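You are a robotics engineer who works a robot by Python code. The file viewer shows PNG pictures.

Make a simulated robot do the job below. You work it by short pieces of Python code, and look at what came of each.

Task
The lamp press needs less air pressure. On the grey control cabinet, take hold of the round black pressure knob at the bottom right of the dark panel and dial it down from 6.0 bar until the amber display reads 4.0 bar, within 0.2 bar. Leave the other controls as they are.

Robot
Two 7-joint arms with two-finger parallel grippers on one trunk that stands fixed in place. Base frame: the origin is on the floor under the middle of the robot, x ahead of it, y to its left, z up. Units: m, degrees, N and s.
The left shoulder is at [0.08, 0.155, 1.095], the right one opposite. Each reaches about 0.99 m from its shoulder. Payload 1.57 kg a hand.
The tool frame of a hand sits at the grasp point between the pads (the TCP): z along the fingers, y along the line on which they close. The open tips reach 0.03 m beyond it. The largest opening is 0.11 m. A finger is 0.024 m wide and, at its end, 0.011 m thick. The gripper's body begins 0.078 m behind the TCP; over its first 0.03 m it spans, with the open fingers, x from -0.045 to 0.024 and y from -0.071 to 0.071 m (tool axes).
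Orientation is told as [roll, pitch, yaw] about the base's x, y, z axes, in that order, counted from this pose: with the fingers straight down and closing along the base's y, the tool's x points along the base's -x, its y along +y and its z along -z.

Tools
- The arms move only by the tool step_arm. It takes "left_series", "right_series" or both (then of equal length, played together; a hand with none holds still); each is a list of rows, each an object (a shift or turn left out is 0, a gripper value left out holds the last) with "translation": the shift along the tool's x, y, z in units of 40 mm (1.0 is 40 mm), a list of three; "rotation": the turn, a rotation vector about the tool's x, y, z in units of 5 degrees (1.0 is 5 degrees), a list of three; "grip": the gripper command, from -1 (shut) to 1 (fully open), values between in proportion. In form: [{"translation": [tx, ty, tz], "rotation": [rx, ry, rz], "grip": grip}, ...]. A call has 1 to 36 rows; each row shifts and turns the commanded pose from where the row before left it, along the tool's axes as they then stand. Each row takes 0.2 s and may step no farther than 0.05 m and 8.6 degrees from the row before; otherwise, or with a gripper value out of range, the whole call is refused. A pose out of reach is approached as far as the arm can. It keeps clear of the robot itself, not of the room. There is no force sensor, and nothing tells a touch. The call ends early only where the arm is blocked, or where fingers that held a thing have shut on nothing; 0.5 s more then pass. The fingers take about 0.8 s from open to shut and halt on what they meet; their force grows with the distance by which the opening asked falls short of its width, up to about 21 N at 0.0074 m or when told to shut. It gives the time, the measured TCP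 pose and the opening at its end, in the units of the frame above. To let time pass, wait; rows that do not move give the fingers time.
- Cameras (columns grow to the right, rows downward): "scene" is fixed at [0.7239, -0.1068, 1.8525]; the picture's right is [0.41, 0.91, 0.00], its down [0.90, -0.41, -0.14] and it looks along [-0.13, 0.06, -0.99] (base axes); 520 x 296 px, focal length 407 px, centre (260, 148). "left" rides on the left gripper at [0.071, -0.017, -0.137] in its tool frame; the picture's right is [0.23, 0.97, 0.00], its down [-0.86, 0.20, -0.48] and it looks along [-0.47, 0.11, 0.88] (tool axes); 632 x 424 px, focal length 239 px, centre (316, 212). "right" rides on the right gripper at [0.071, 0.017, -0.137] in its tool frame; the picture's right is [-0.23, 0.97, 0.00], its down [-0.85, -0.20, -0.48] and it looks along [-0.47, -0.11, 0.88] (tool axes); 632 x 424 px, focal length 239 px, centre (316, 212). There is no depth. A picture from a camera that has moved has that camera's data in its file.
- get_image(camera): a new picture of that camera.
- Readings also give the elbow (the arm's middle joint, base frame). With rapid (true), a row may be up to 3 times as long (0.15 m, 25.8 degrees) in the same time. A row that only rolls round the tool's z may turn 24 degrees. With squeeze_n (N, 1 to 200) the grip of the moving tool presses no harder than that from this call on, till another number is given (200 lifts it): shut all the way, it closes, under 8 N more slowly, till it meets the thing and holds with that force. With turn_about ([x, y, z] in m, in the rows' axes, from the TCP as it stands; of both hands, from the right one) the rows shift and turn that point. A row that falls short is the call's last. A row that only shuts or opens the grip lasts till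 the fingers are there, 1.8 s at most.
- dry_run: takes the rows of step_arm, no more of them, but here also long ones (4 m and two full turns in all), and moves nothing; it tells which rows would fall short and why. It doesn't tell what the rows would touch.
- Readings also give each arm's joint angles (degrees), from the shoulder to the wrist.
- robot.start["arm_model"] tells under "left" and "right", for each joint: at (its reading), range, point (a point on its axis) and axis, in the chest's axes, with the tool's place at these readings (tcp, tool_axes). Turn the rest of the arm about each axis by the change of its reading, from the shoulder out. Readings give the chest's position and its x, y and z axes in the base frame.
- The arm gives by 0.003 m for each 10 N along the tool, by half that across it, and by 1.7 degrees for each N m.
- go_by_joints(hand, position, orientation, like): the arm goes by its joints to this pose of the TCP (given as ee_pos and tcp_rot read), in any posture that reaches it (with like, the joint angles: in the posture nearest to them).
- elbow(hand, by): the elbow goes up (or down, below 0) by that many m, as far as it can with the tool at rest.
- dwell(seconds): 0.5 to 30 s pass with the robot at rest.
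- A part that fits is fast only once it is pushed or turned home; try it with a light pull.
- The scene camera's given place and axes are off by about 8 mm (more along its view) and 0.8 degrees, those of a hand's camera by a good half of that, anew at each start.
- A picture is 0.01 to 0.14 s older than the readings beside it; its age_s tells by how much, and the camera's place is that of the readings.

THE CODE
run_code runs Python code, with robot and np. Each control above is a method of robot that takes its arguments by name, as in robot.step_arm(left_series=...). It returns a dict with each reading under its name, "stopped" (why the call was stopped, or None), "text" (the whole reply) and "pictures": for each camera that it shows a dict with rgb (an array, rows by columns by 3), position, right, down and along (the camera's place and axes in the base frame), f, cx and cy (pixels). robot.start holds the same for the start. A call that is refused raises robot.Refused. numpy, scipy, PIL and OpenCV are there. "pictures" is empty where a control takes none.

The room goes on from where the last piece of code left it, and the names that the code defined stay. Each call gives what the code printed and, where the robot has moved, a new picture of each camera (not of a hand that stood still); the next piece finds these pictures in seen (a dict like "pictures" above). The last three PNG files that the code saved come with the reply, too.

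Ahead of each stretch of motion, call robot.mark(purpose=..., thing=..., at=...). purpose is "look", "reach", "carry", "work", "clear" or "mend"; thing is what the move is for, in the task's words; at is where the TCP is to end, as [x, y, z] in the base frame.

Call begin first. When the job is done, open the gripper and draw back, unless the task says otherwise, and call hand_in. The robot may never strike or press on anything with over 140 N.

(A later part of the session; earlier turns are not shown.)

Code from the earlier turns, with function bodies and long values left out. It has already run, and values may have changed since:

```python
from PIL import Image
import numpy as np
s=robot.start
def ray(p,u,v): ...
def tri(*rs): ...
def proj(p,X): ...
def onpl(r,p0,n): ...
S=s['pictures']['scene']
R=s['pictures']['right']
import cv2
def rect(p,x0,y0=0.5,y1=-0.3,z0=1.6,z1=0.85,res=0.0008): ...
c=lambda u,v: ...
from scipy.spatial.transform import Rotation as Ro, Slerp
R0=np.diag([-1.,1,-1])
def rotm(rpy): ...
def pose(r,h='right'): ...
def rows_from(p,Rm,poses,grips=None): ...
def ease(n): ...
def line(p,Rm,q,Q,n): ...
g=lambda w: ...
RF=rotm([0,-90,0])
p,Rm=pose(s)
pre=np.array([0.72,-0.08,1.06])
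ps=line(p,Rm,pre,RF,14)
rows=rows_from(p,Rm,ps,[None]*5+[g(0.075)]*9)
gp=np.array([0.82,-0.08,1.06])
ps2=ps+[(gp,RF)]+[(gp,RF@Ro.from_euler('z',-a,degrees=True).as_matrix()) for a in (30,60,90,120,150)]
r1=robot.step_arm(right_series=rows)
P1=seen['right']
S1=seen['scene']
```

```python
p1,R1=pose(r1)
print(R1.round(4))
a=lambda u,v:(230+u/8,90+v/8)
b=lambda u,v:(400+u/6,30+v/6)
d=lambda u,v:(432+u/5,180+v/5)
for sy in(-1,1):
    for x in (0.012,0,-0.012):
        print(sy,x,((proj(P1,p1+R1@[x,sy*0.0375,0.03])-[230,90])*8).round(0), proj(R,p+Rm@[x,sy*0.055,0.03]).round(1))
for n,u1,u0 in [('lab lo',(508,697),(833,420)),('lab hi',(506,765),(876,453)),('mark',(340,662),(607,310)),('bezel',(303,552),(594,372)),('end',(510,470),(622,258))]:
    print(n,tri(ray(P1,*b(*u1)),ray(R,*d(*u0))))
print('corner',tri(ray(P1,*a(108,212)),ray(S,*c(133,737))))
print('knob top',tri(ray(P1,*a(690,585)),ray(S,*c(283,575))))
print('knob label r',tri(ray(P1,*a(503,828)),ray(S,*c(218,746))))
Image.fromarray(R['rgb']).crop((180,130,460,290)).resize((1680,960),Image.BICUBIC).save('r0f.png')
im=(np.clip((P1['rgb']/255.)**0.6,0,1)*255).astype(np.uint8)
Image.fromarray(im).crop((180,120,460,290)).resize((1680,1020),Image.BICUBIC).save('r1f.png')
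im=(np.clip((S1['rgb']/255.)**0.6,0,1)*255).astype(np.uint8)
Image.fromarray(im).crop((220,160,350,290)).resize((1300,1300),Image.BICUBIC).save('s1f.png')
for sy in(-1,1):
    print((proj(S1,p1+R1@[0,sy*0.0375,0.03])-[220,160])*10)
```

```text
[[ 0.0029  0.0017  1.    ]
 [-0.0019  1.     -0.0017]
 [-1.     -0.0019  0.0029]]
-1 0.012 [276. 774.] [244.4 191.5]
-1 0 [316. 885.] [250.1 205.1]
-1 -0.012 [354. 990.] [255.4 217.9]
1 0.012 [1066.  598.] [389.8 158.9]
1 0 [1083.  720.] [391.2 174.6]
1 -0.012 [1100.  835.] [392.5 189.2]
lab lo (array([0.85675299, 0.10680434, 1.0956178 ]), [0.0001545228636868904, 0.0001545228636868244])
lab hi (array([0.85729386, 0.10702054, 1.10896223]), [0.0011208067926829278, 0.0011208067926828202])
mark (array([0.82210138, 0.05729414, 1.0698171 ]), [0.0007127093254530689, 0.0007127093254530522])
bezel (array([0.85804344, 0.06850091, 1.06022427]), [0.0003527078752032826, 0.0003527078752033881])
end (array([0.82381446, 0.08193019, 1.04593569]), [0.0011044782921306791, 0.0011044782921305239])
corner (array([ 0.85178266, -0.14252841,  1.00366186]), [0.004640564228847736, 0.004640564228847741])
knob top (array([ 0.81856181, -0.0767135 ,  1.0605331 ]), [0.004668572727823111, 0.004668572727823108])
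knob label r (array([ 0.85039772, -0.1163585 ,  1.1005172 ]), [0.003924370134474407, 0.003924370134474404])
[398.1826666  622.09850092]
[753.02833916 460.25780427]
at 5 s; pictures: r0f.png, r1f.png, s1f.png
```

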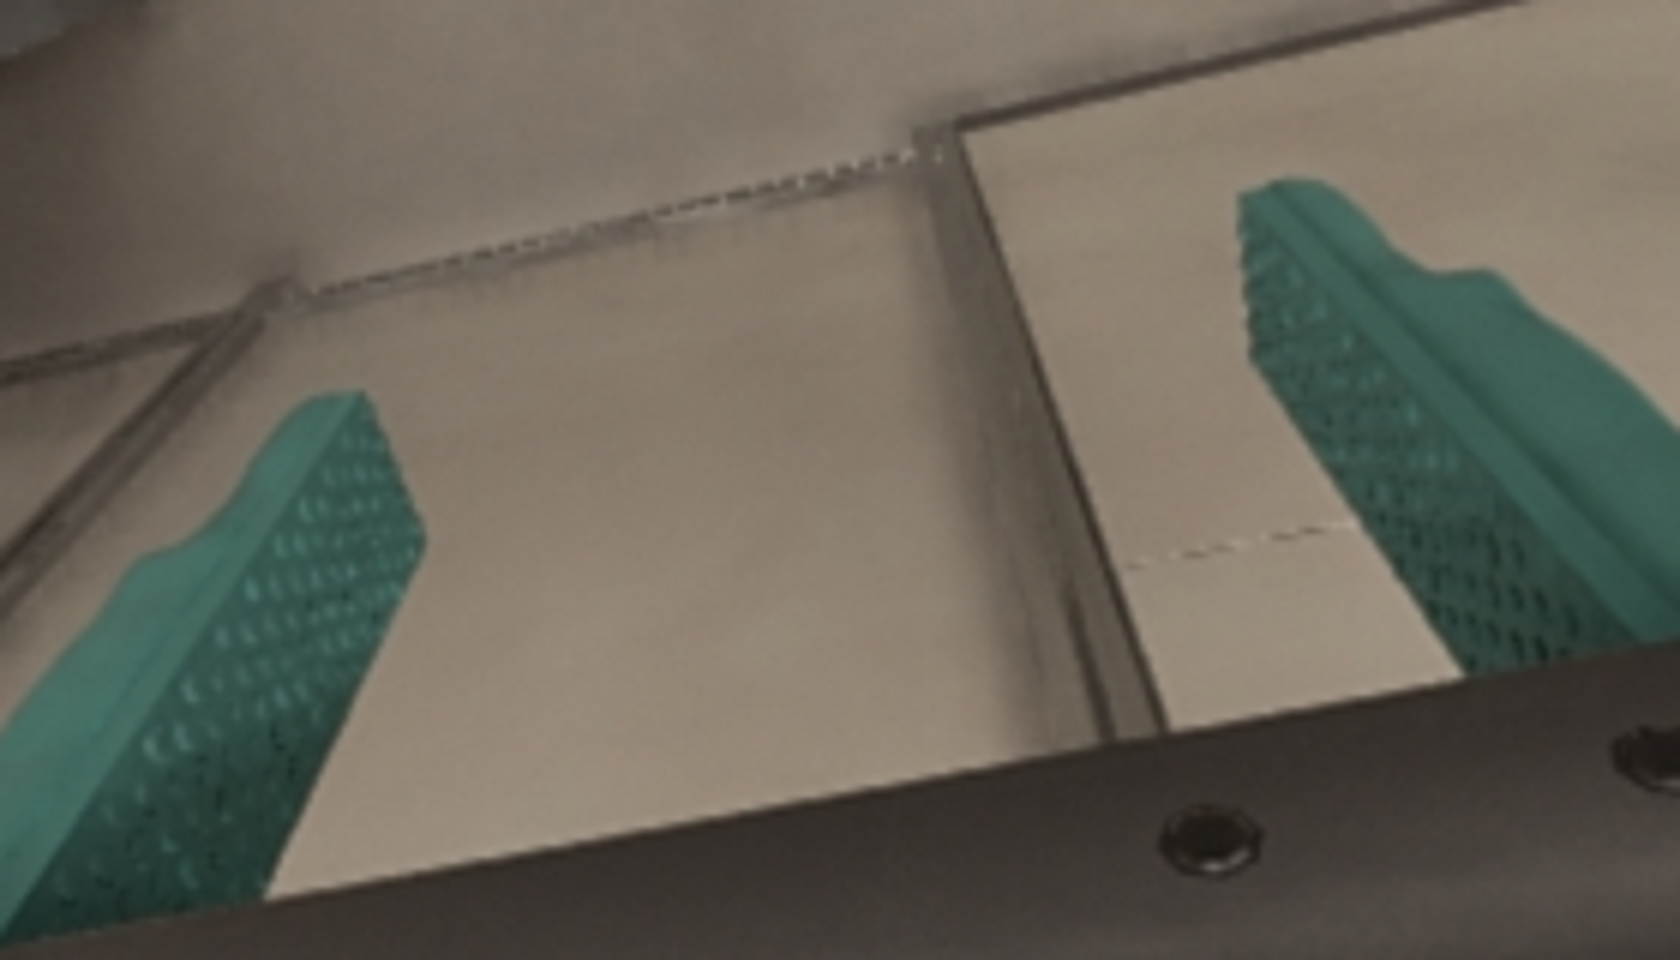

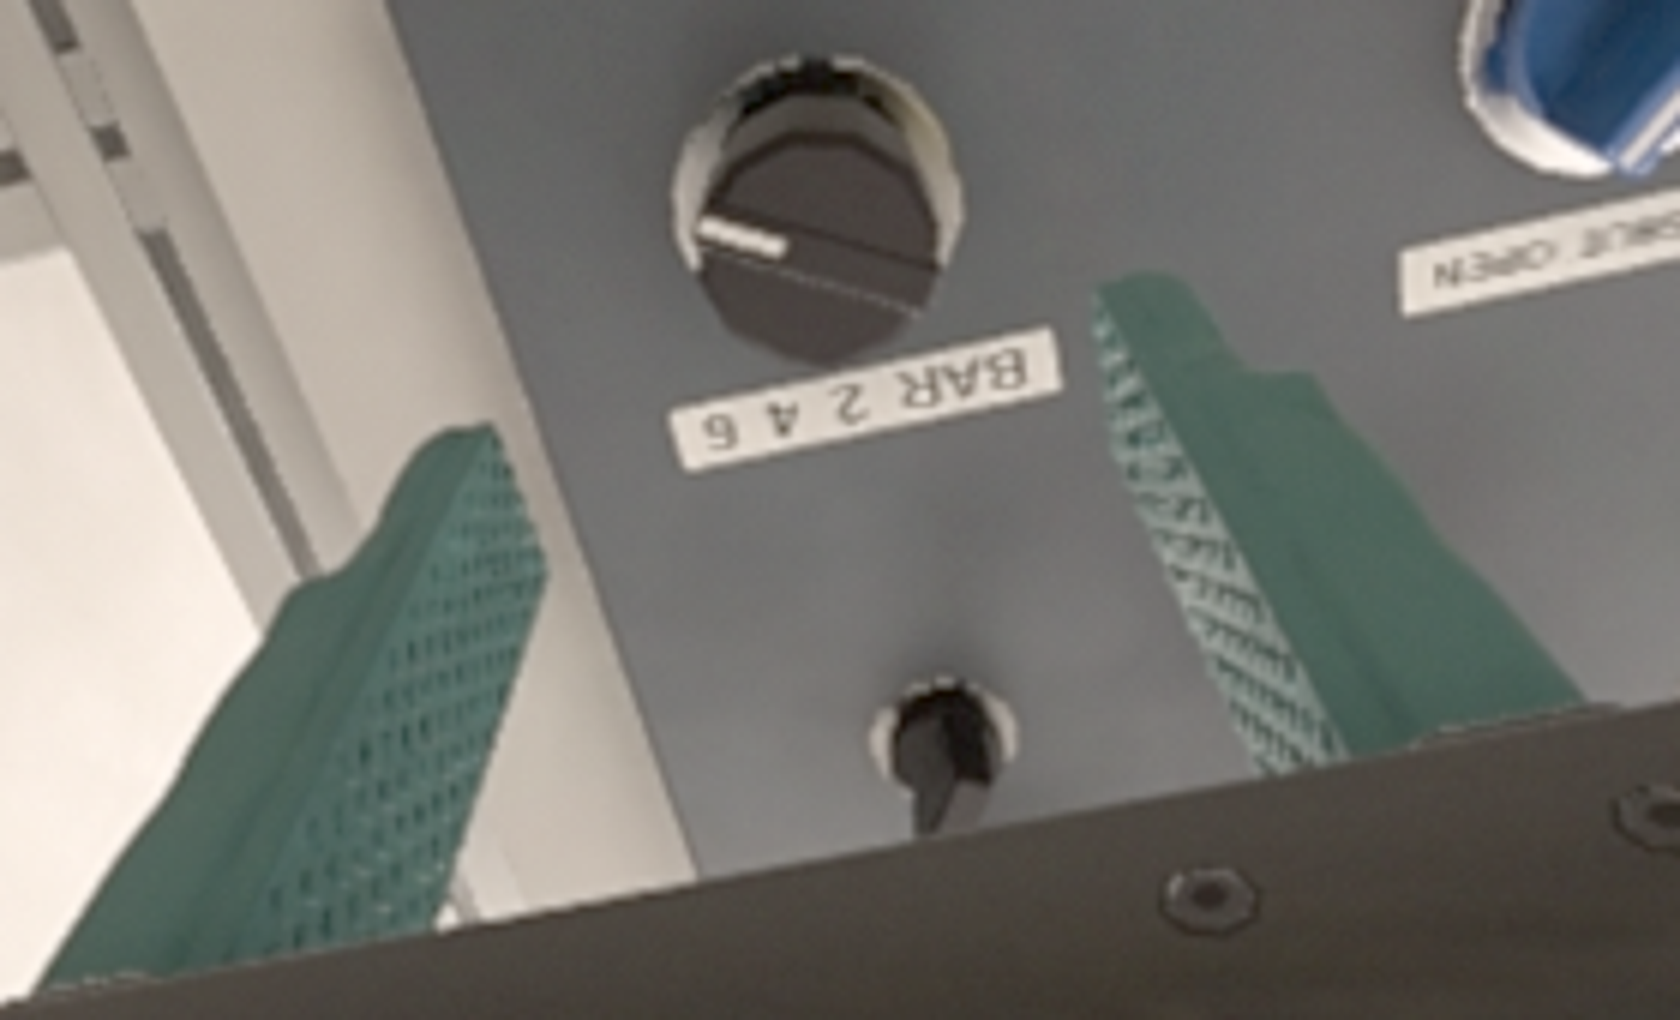

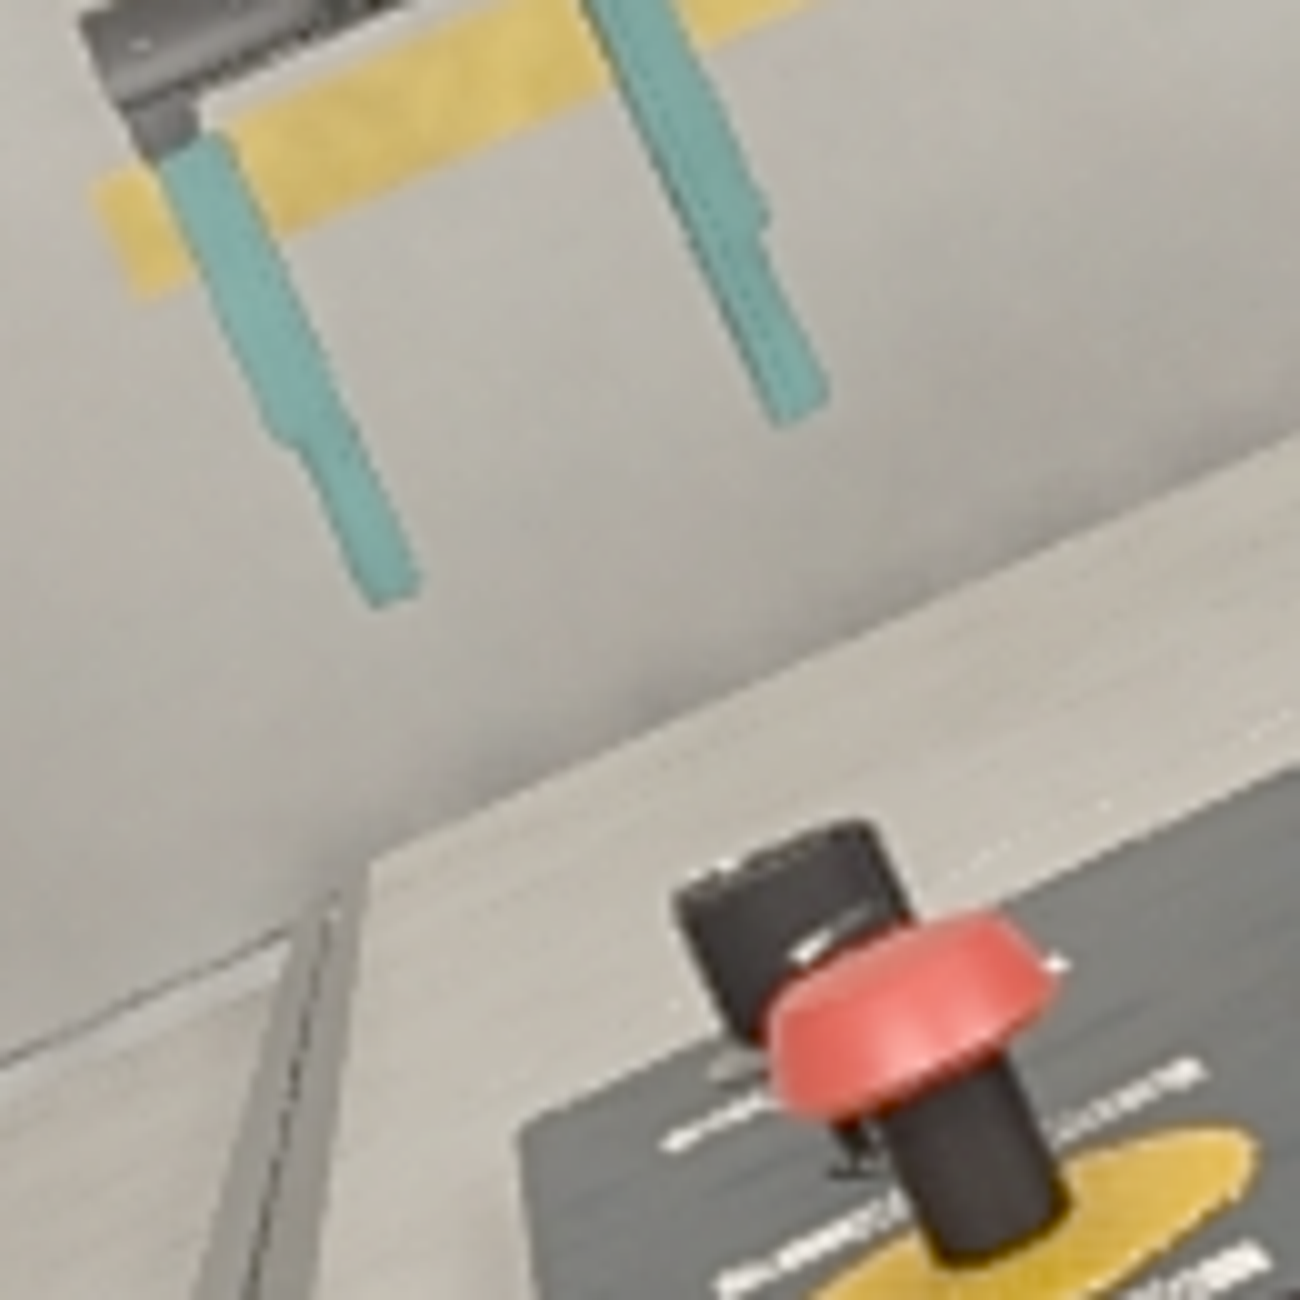

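```python
from scipy.optimize import least_squares
def adj(P,e):
    M=np.stack([P['right'],P['down'],P['along']],1)
    M2=M@Ro.from_rotvec(e[3:]).as_matrix()
    Q=dict(P);Q['position']=P['position']+M@e[:3];Q['right'],Q['down'],Q['along']=M2.T
    return Q
f0=lambda u,v:(180+u/6,130+v/6);f1=lambda u,v:(180+u/6,120+v/6);sf=lambda u,v:(220+u/10,160+v/10)
cams={'R':R,'P1':P1,'S':S}
known=[('R',p+Rm@[0.012,-0.055,0.03],f0(360,390)),('R',p+Rm@[-0.012,-0.055,0.03],f0(428,543)),
('R',p+Rm@[0.012,0.055,0.03],f0(1238,192)),('R',p+Rm@[-0.012,0.055,0.03],f0(1249,360)),
('P1',p1+R1@[0.012,-0.0375,0.03],f1(492,421)),('P1',p1+R1@[-0.012,-0.0375,0.03],f1(549,570)),
('P1',p1+R1@[0.012,0.0375,0.03],f1(1090,284)),('P1',p1+R1@[-0.012,0.0375,0.03],f1(1114,452)),
('S',p1+R1@[0,-0.043,0.03],sf(398,602)),('S',p1+R1@[0,0.043,0.03],sf(806,418))]
pts={'lablo':[('P1',b(508,697)),('R',d(833,420))],'labhi':[('P1',b(506,765)),('R',d(876,453))],
'labmid':[('P1',b(507,731)),('R',d(854,436)),('S',c(899,433))],
'mark':[('P1',b(340,662)),('R',d(607,310))],'bezel':[('P1',b(303,552)),('R',d(594,372))],
'end':[('P1',b(510,470)),('R',d(622,258)),('S',c(738,360))],
'corner':[('P1',a(108,212)),('S',sf(518,1133))],
'klab':[('P1',a(503,828)),('S',sf(662,1145))],
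'kmark':[('P1',a(590,557)),('S',sf(718,872))],
'mainlab':[('P1',b(893,647)),('S',c(1100,333))],
'mainlab2':[('P1',b(1374,542)),('S',c(1326,232))],
'uplab':[('P1',b(824,1160)),('S',c(1312,322))],
'uplab2':[('P1',b(1123,1100)),('S',c(1528,230))],
'dnlab2':[('P1',b(640,1190)),('S',c(1195,385))],
}
planar=['lablo','labhi','labmid','corner','klab','mainlab','mainlab2','uplab','uplab2','dnlab2']
def solve():
    names=list(pts)
    x0=np.concatenate([np.zeros(12),[0.857,0]]+[tri(*[ray(cams[k],*uv) for k,uv in pts[n]])[0] for n in names])
    def cs(x): return {k:adj(P,x[6:12] if k=='S' else x[:6]) for k,P in cams.items()}
    def res(x):
        C=cs(x);r=[x[:3]/0.003,x[3:6]/np.radians(0.35),x[6:9]/[0.006,0.006,0.012],x[9:12]/np.radians(0.6),[x[13]/0.05]]
        for k,X,uv in known:r.append((proj(C[k],X)-uv)/0.7)
        for i,n in enumerate(names):
            X=x[14+3*i:17+3*i]
            for k,uv in pts[n]:r.append((proj(C[k],X)-uv)/0.6)
            if n in planar:r.append([(X[0]-x[12]-x[13]*(X[1]+0.08))/0.0005])
        return np.concatenate(r)
    o=least_squares(res,x0,x_scale=0.01)
    sd=np.sqrt(np.diag(np.linalg.inv(o.jac.T@o.jac)))
    print('cost',o.cost,len(o.fun),'max',abs(o.fun).max());print(o.x[:14].round(4),sd[:14].round(4))
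    for i,n in enumerate(names):print(n,o.x[14+3*i:17+3*i].round(4),sd[14+3*i:17+3*i].round(4))
    return o.x,cs(o.x)
xx,C=solve()
xp=xx[12]
print('bezel centre',onpl(ray(C['P1'],*a(690,508)),[xp-0.002,0,0],[1,0,0]))
for xt in (0.818,0.822,0.826):
    print('top',onpl(ray(C['P1'],*a(690,578)),[xt,0,0],[1,0,0]))
def rect2(P,x0,yc=-0.08,zc=1.06,h=0.045,res=0.0001):
    o=rect(P,x0,yc+h,yc-h,zc+h,zc-h,res);o=((o/255.)**0.6*255).astype(np.uint8)
    n=int(h/res)
    for rr in (0.02,0.028): cv2.circle(o,(n,n),int(rr/res),(255,0,0),1)
    cv2.line(o,(n,0),(n,2*n),(0,255,0),1);cv2.line(o,(0,n),(2*n,n),(0,255,0),1)
    return o
Image.fromarray(np.hstack([rect2(C['P1'],xp-0.002),rect2(C['P1'],0.824)])).save('k.png')
```

```text
cost 28.149172469883446 103 max 2.206447706504134
[ 1.800e-03 -1.300e-03  6.000e-04  2.800e-03  2.900e-03  1.500e-03
 -7.000e-04  1.900e-03 -4.900e-03 -4.800e-03 -5.700e-03 -1.600e-03
  8.571e-01 -3.800e-03] [0.0006 0.0008 0.0007 0.0044 0.0026 0.0018 0.0042 0.0036 0.006  0.0045
 0.0052 0.0037 0.0013 0.0041]
lablo [0.8565 0.1097 1.0947] [0.0011 0.0014 0.0009]
labhi [0.8565 0.1098 1.1078] [0.0011 0.0013 0.001 ]
labmid [0.8564 0.1095 1.1012] [0.0011 0.0014 0.0009]
mark [0.8216 0.0601 1.0688] [0.0014 0.0012 0.0008]
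bezel [0.8576 0.0714 1.0592] [0.0017 0.0013 0.0009]
end [0.8236 0.0853 1.0451] [0.0012 0.0013 0.0007]
corner [ 0.8576 -0.146   1.003 ] [0.0015 0.0008 0.0008]
klab [ 0.857  -0.1188  1.1017] [0.0014 0.0007 0.0012]
kmark [ 0.822  -0.0901  1.0537] [0.0015 0.0006 0.0008]
mainlab [0.856  0.1777 1.1007] [0.0011 0.0019 0.0011]
mainlab2 [0.8557 0.2568 1.1001] [0.0012 0.0025 0.0011]
uplab [0.8556 0.1868 1.216 ] [0.0011 0.002  0.0019]
uplab2 [0.8562 0.2485 1.216 ] [0.0011 0.0024 0.0018]
dnlab2 [0.8565 0.1499 1.2171] [0.0011 0.0017 0.0019]
bezel centre [ 0.85510895 -0.07844976  1.05895064]
top [ 0.818      -0.07825899  1.05804854]
top [ 0.822      -0.07852883  1.05922075]
top [ 0.826      -0.07879867  1.06039295]
at 5 s; pictures: k.png
```

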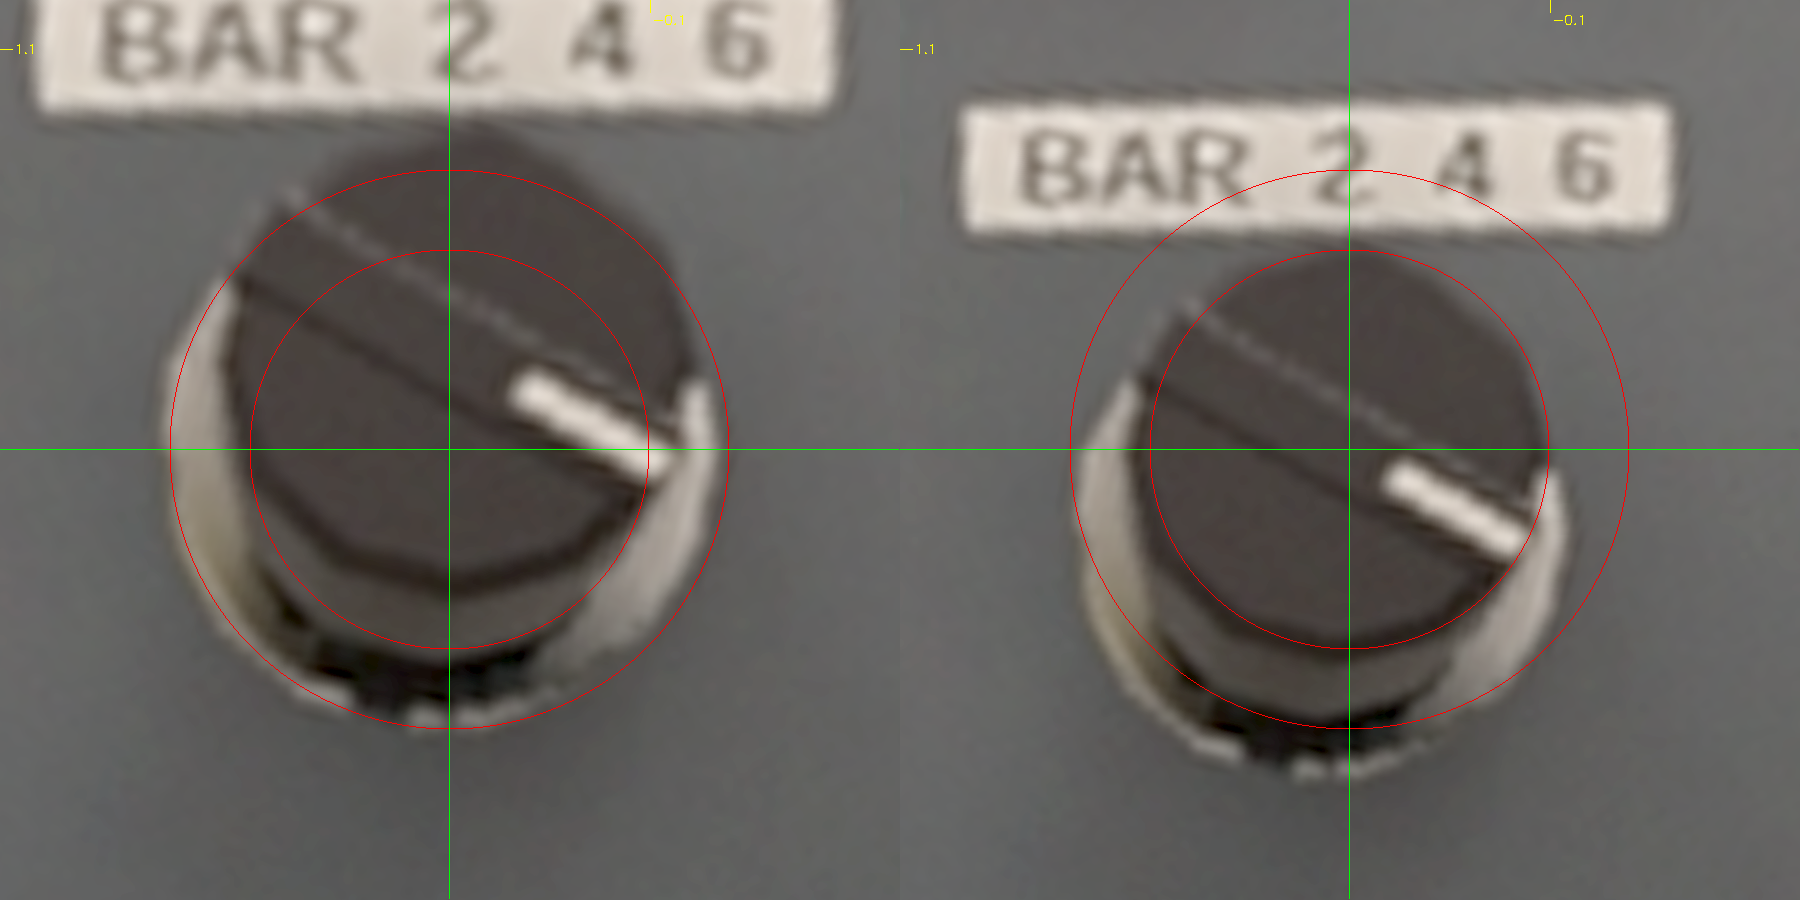

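```python
Rz=lambda a_:Ro.from_euler('z',a_,degrees=True).as_matrix()
gp=np.array([0.8175,-0.0787,1.0593])
robot.mark(purpose="reach",thing="round black pressure knob",at=gp.tolist())
rows=rows_from(p1,R1,line(p1,R1,gp,RF@Rz(15),6),[g(0.062)]*6)
r2=robot.step_arm(right_series=rows)
print(r2['text'])
p2,R2=pose(r2)
P2=robot.get_image(camera='right')['pictures']['right'];S2=robot.get_image(camera='scene')['pictures']['scene']
P2a=adj(P2,xx[:6])
Image.fromarray(np.hstack([rect2(P2a,xp-0.002,gp[1],gp[2]),rect2(P2a,0.823,gp[1],gp[2])])).save('k.png')
gam=lambda im:(np.clip((im/255.)**0.6,0,1)*255).astype(np.uint8)
Image.fromarray(gam(P2['rgb'])).crop((180,120,460,290)).resize((1680,1020),Image.BICUBIC).save('r2f.png')
Image.fromarray(S2['rgb']).crop((240,186,430,296)).resize((1520,880),Image.BICUBIC).save('s2f.png')
```

```text
clock: 6.4
left_ee_pos: [0.5836, 0.1717, 1.1963]
left_tcp_rot: [-0.1, 0.1, 0.0]
left_finger_gap: 0.1101
left_joint angles: [-6.1, 17.0, -2.0, 82.4, -8.6, 81.2, 5.6]
left_elbow: [0.2309, 0.1992, 1.4557]
right_ee_pos: [0.8179, -0.0774, 1.0581]
right_tcp_rot: [89.3, -75.0, -89.2]
right_finger_gap: 0.0616
right_joint angles: [-49.9, 66.5, -60.3, 108.1, 10.9, -55.3, 53.4]
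right_elbow: [0.3406, 0.0805, 1.2723]
right joints allow a turn about the tool's z of: [280.0, -300.0]
chest position: [0.0831, 0.0014, 1.0945]
chest axes: [[1.0, 0.0, -0.0035], [0.0, 1.0, -0.0007], [0.0035, 0.0007, 1.0]]
at 6 s; pictures: scene, right, k.png, r2f.png, s2f.png
```

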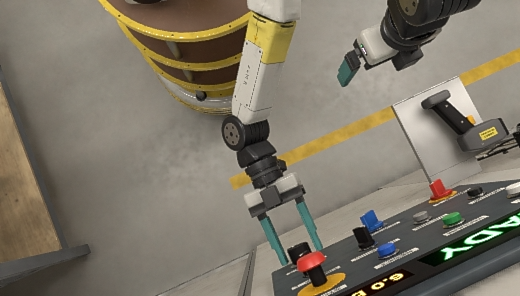

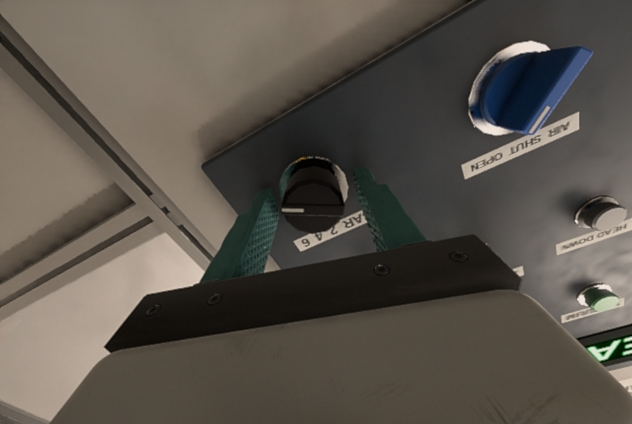

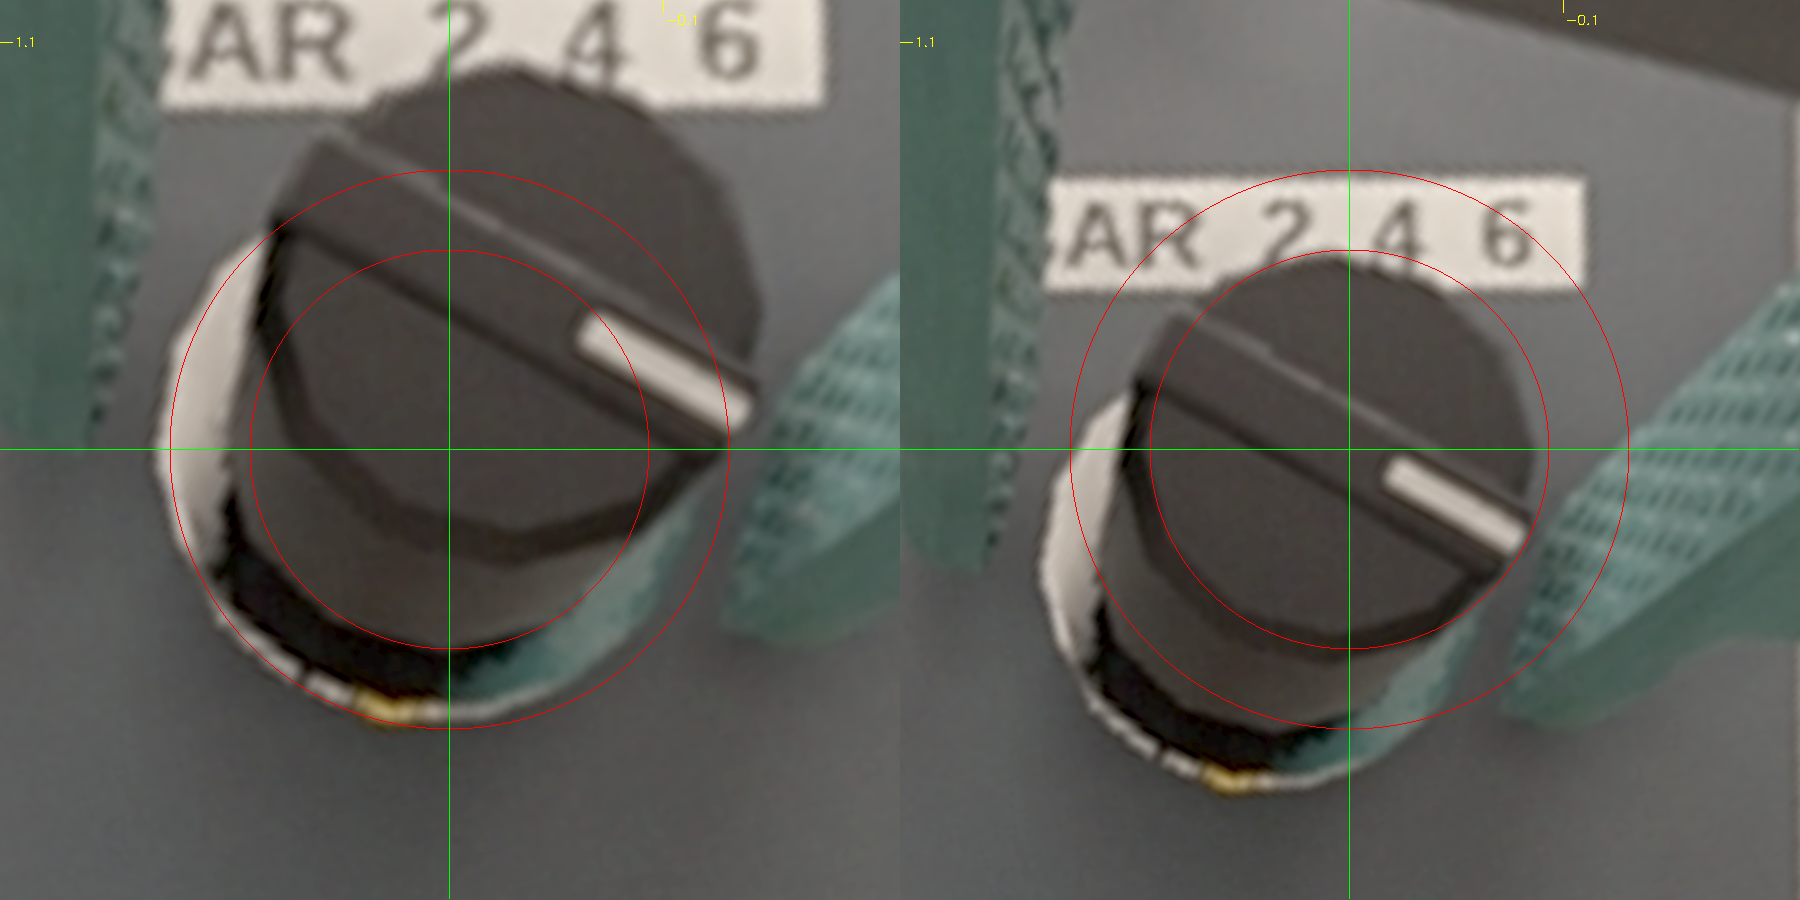

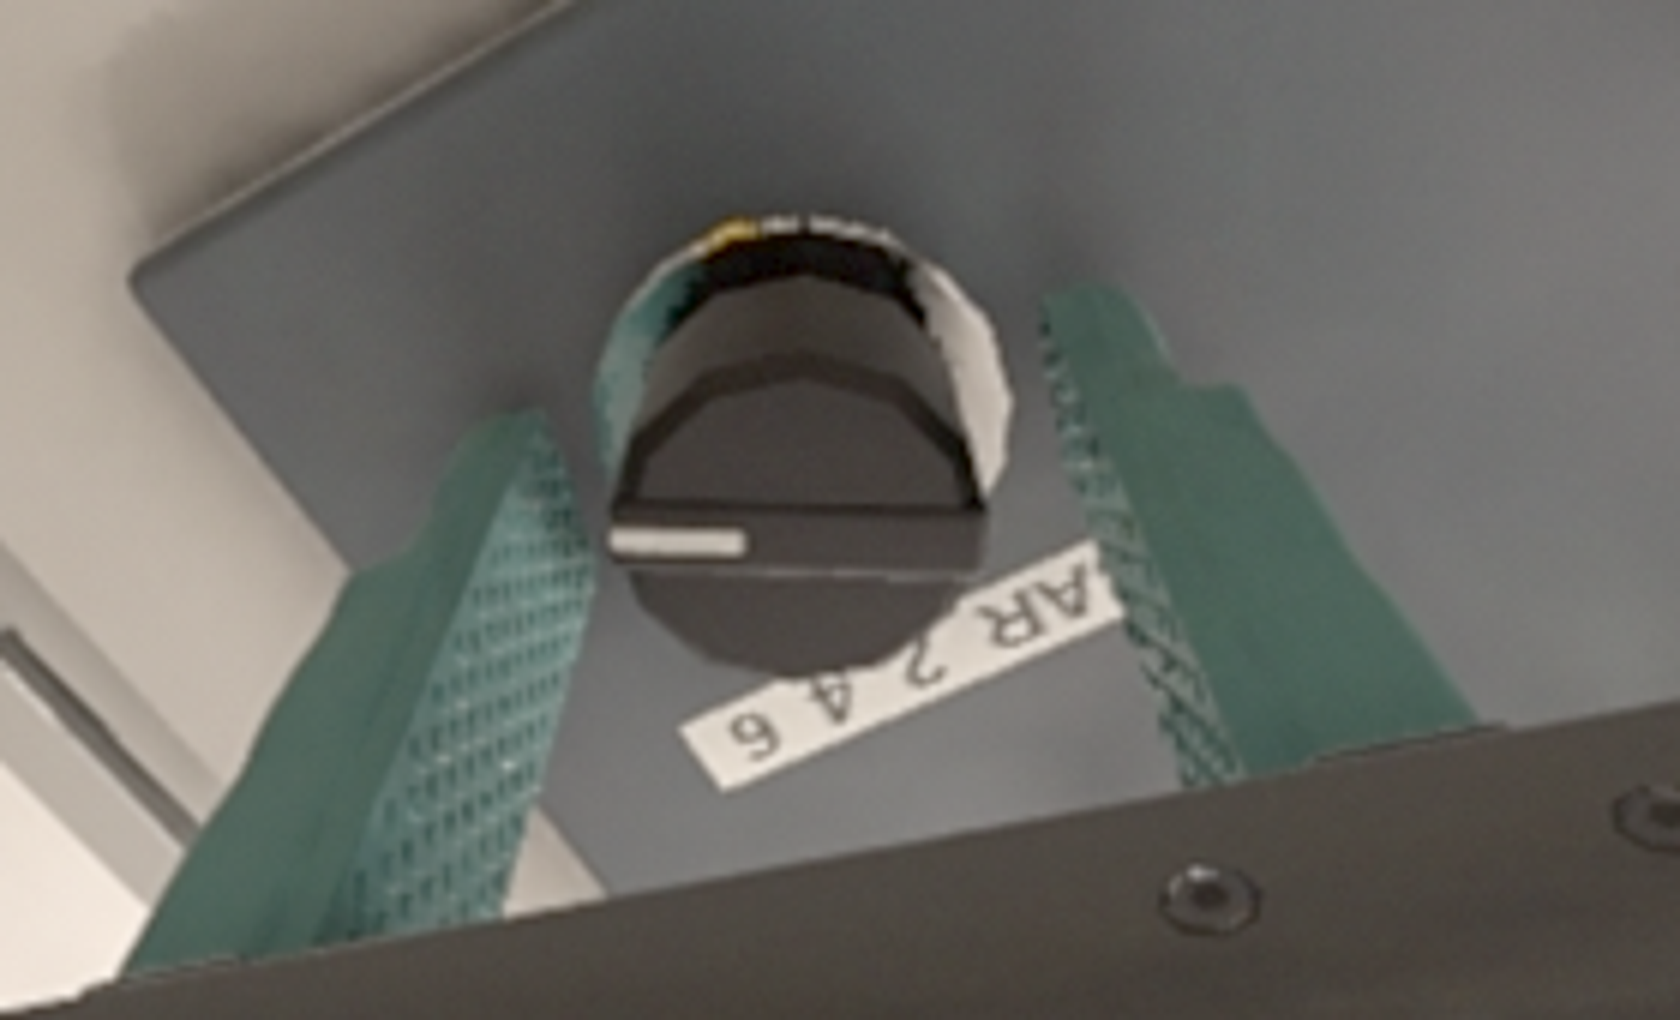

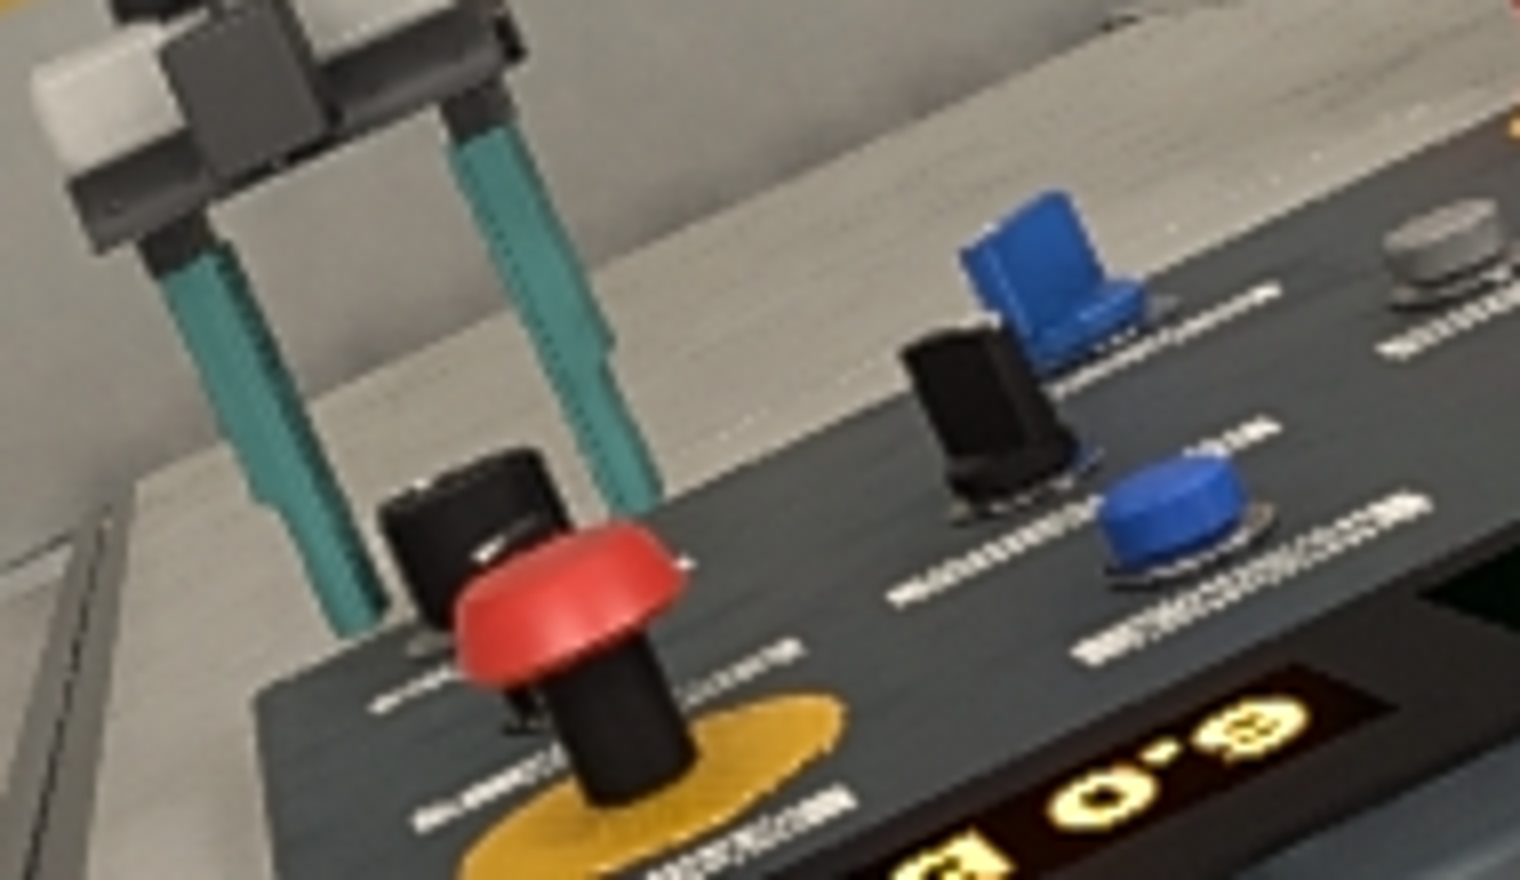

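```python
robot.mark(purpose="work",thing="round black pressure knob",at=gp.tolist())
def turn_rows(deg,n):
    e=np.diff(np.concatenate([[0],ease(n)]))
    return [{'rotation':[0,0,float(deg*k/5)]} for k in e]
AX=[-0.0008,0.0003,0]
r3=robot.step_arm(right_series=[{'grip':-1}]+turn_rows(-45,7),turn_about=AX)
print(r3['text'])
def look(tag):
    P=robot.get_image(camera='right')['pictures']['right'];Sx=robot.get_image(camera='scene')['pictures']['scene']
    Pa=adj(P,xx[:6]);Sa=adj(Sx,xx[6:12])
    Image.fromarray(rect2(Pa,0.823,-0.0775,1.059)).save('k%s.png'%tag)
    Image.fromarray(rect(Sa,0.855,0.12,-0.1,1.46,1.34,0.0002)).save('d%s.png'%tag)
    return P,Sx
P3,S3=look('3')
```

```text
clock: 8.7
left_ee_pos: [0.5838, 0.1714, 1.1963]
left_tcp_rot: [0.0, 0.1, 0.0]
left_finger_gap: 0.1101
left_joint angles: [-6.1, 17.0, -2.0, 82.4, -8.7, 81.2, 5.6]
left_elbow: [0.2309, 0.1992, 1.4557]
right_ee_pos: [0.8194, -0.0802, 1.0582]
right_tcp_rot: [-89.6, -60.4, 89.5]
right_finger_gap: 0.045
right_joint angles: [-55.9, 80.9, -75.3, 108.1, 9.1, -52.2, 29.9]
right_elbow: [0.3289, 0.1331, 1.1949]
right joints allow a turn about the tool's z of: [330.0, -250.0]
chest position: [0.0833, 0.0012, 1.0945]
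chest axes: [[1.0, -0.0001, -0.0036], [0.0001, 1.0, -0.0005], [0.0036, 0.0005, 1.0]]
at 9 s; pictures: scene, right, k3.png, d3.png
```

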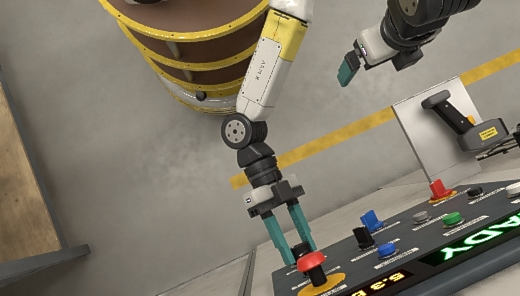

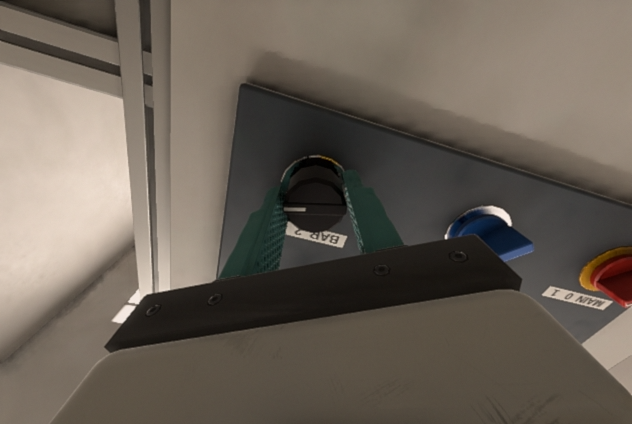

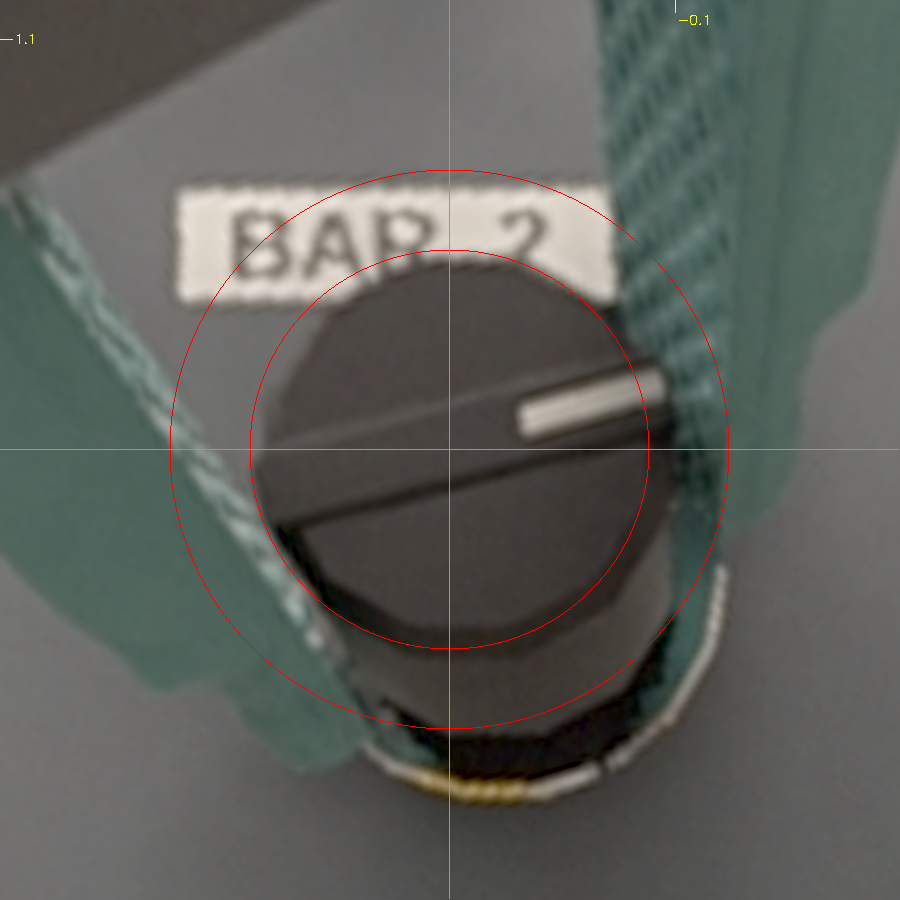

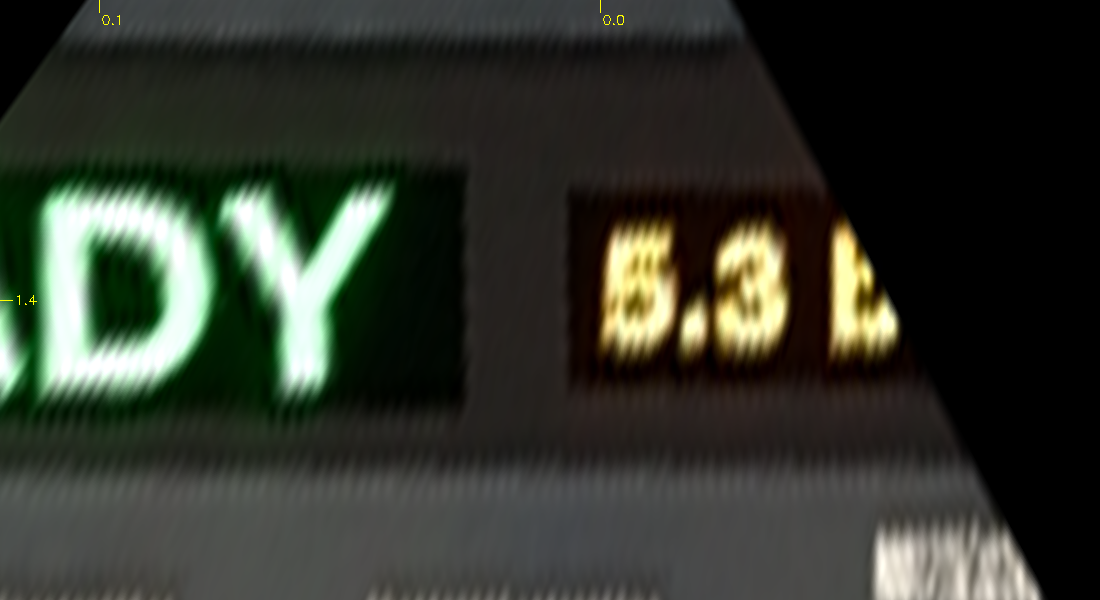

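```python
rows=turn_rows(-76,12)
t=robot.dry_run(right_series=rows)['text'];print(t)
if 'every row is in reach' in t:
    robot.mark(purpose="work",thing="round black pressure knob",at=gp.tolist())
    r4=robot.step_arm(right_series=rows,turn_about=AX)
    print(r4['text'])
    P4,S4=look('4')
```

```text
every row is in reach
clock: 11.4
left_ee_pos: [0.5838, 0.1714, 1.1963]
left_tcp_rot: [0.0, 0.1, 0.0]
left_finger_gap: 0.1101
left_joint angles: [-6.1, 17.1, -2.0, 82.4, -8.6, 81.2, 5.6]
left_elbow: [0.2309, 0.1992, 1.4557]
right_ee_pos: [0.8185, -0.0807, 1.0596]
right_tcp_rot: [-90.0, 15.7, 89.7]
right_finger_gap: 0.045
right_joint angles: [-57.9, 103.7, -94.9, 108.1, 4.2, -49.1, -13.3]
right_elbow: [0.3139, 0.1598, 1.0529]
right joints allow a turn about the tool's z of: [360.0, -180.0]
chest position: [0.0832, 0.0011, 1.0945]
chest axes: [[1.0, 0.0, -0.0036], [0.0, 1.0, -0.0005], [0.0036, 0.0005, 1.0]]
at 11 s; pictures: scene, right, k4.png, d4.png
```

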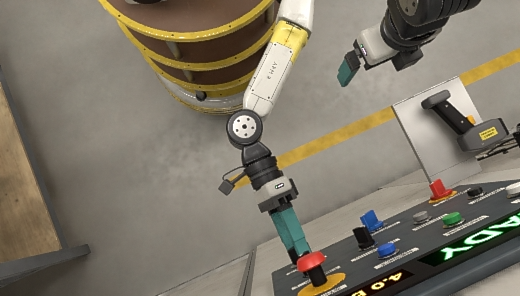

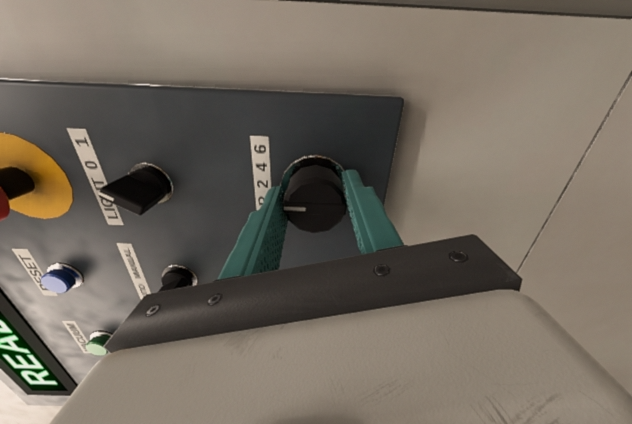

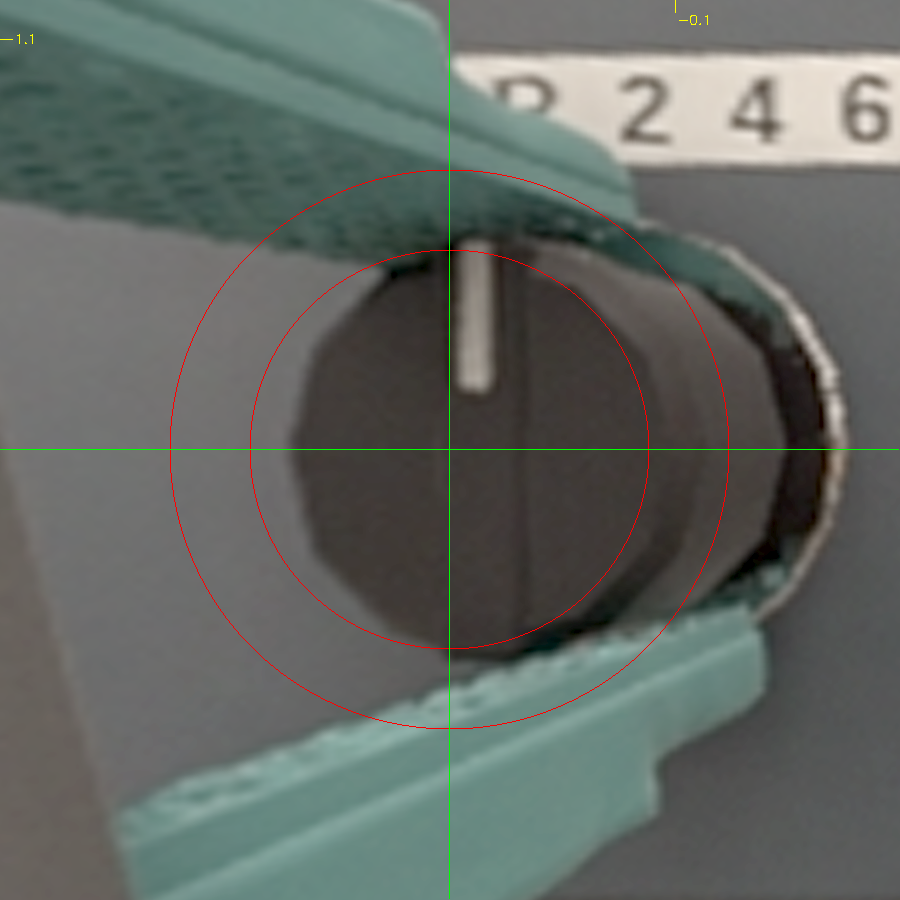

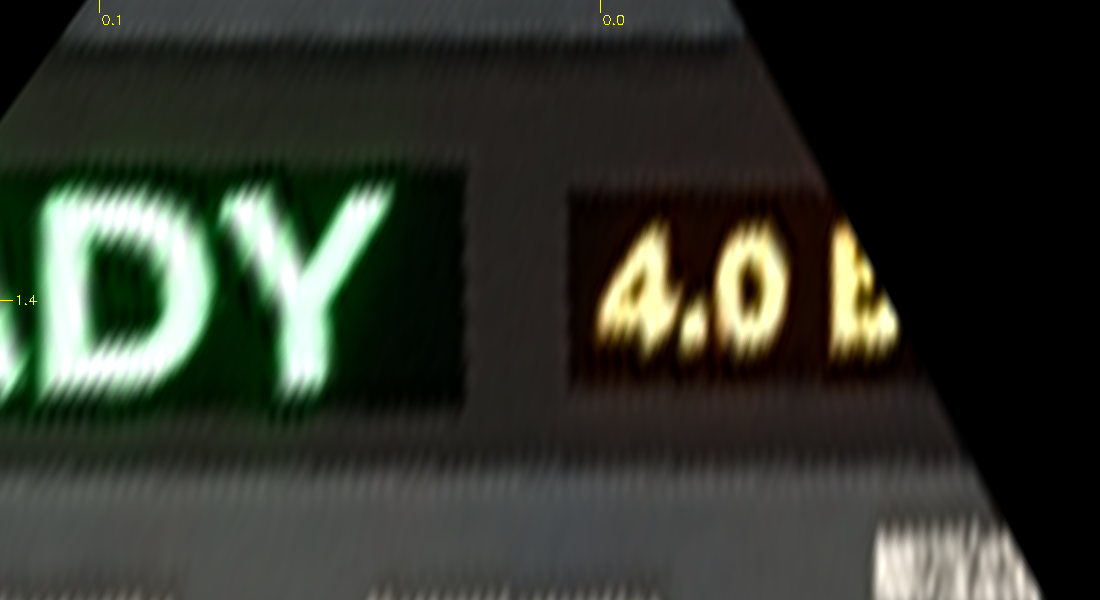

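```python
e=np.diff(np.concatenate([[0],ease(5)]))
rows=[{'grip':g(0.08)}]+[{'translation':[0,0,float(-0.12*k/0.04)]} for k in e]
t=robot.dry_run(right_series=rows)['text'];print(t)
if 'every row is in reach' in t:
    robot.mark(purpose="clear",thing="round black pressure knob",at=[0.698,-0.08,1.06])
    r5=robot.step_arm(right_series=rows)
    print(r5['text'])
    P5,S5=look('5')
    cr=lambda X:np.array(Image.fromarray(X['rgb']).crop((250,70,520,296)).resize((945,791),Image.BICUBIC))
    Image.fromarray(np.hstack([cr(S),cr(S5)])).save('cmp.png')
```

```text
every row is in reach
clock: 13.5
left_ee_pos: [0.5839, 0.1719, 1.1962]
left_tcp_rot: [-0.1, 0.1, 0.0]
left_finger_gap: 0.1101
left_joint angles: [-6.1, 17.2, -2.0, 82.3, -8.6, 81.3, 5.5]
left_elbow: [0.2272, 0.1982, 1.4527]
right_ee_pos: [0.6989, -0.0785, 1.0599]
right_tcp_rot: [-89.9, 16.0, 90.1]
right_finger_gap: 0.0801
right_joint angles: [-70.4, 105.4, -91.4, 130.7, 4.5, -59.8, -12.4]
right_elbow: [0.242, 0.1989, 1.0477]
right joints allow a turn about the tool's z of: [0.0, 0.0]
chest position: [0.0827, 0.0016, 1.0945]
chest axes: [[1.0, 0.0, -0.0031], [0.0, 1.0, -0.001], [0.0031, 0.001, 1.0]]
at 14 s; pictures: scene, right, k5.png, d5.png, cmp.png
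```

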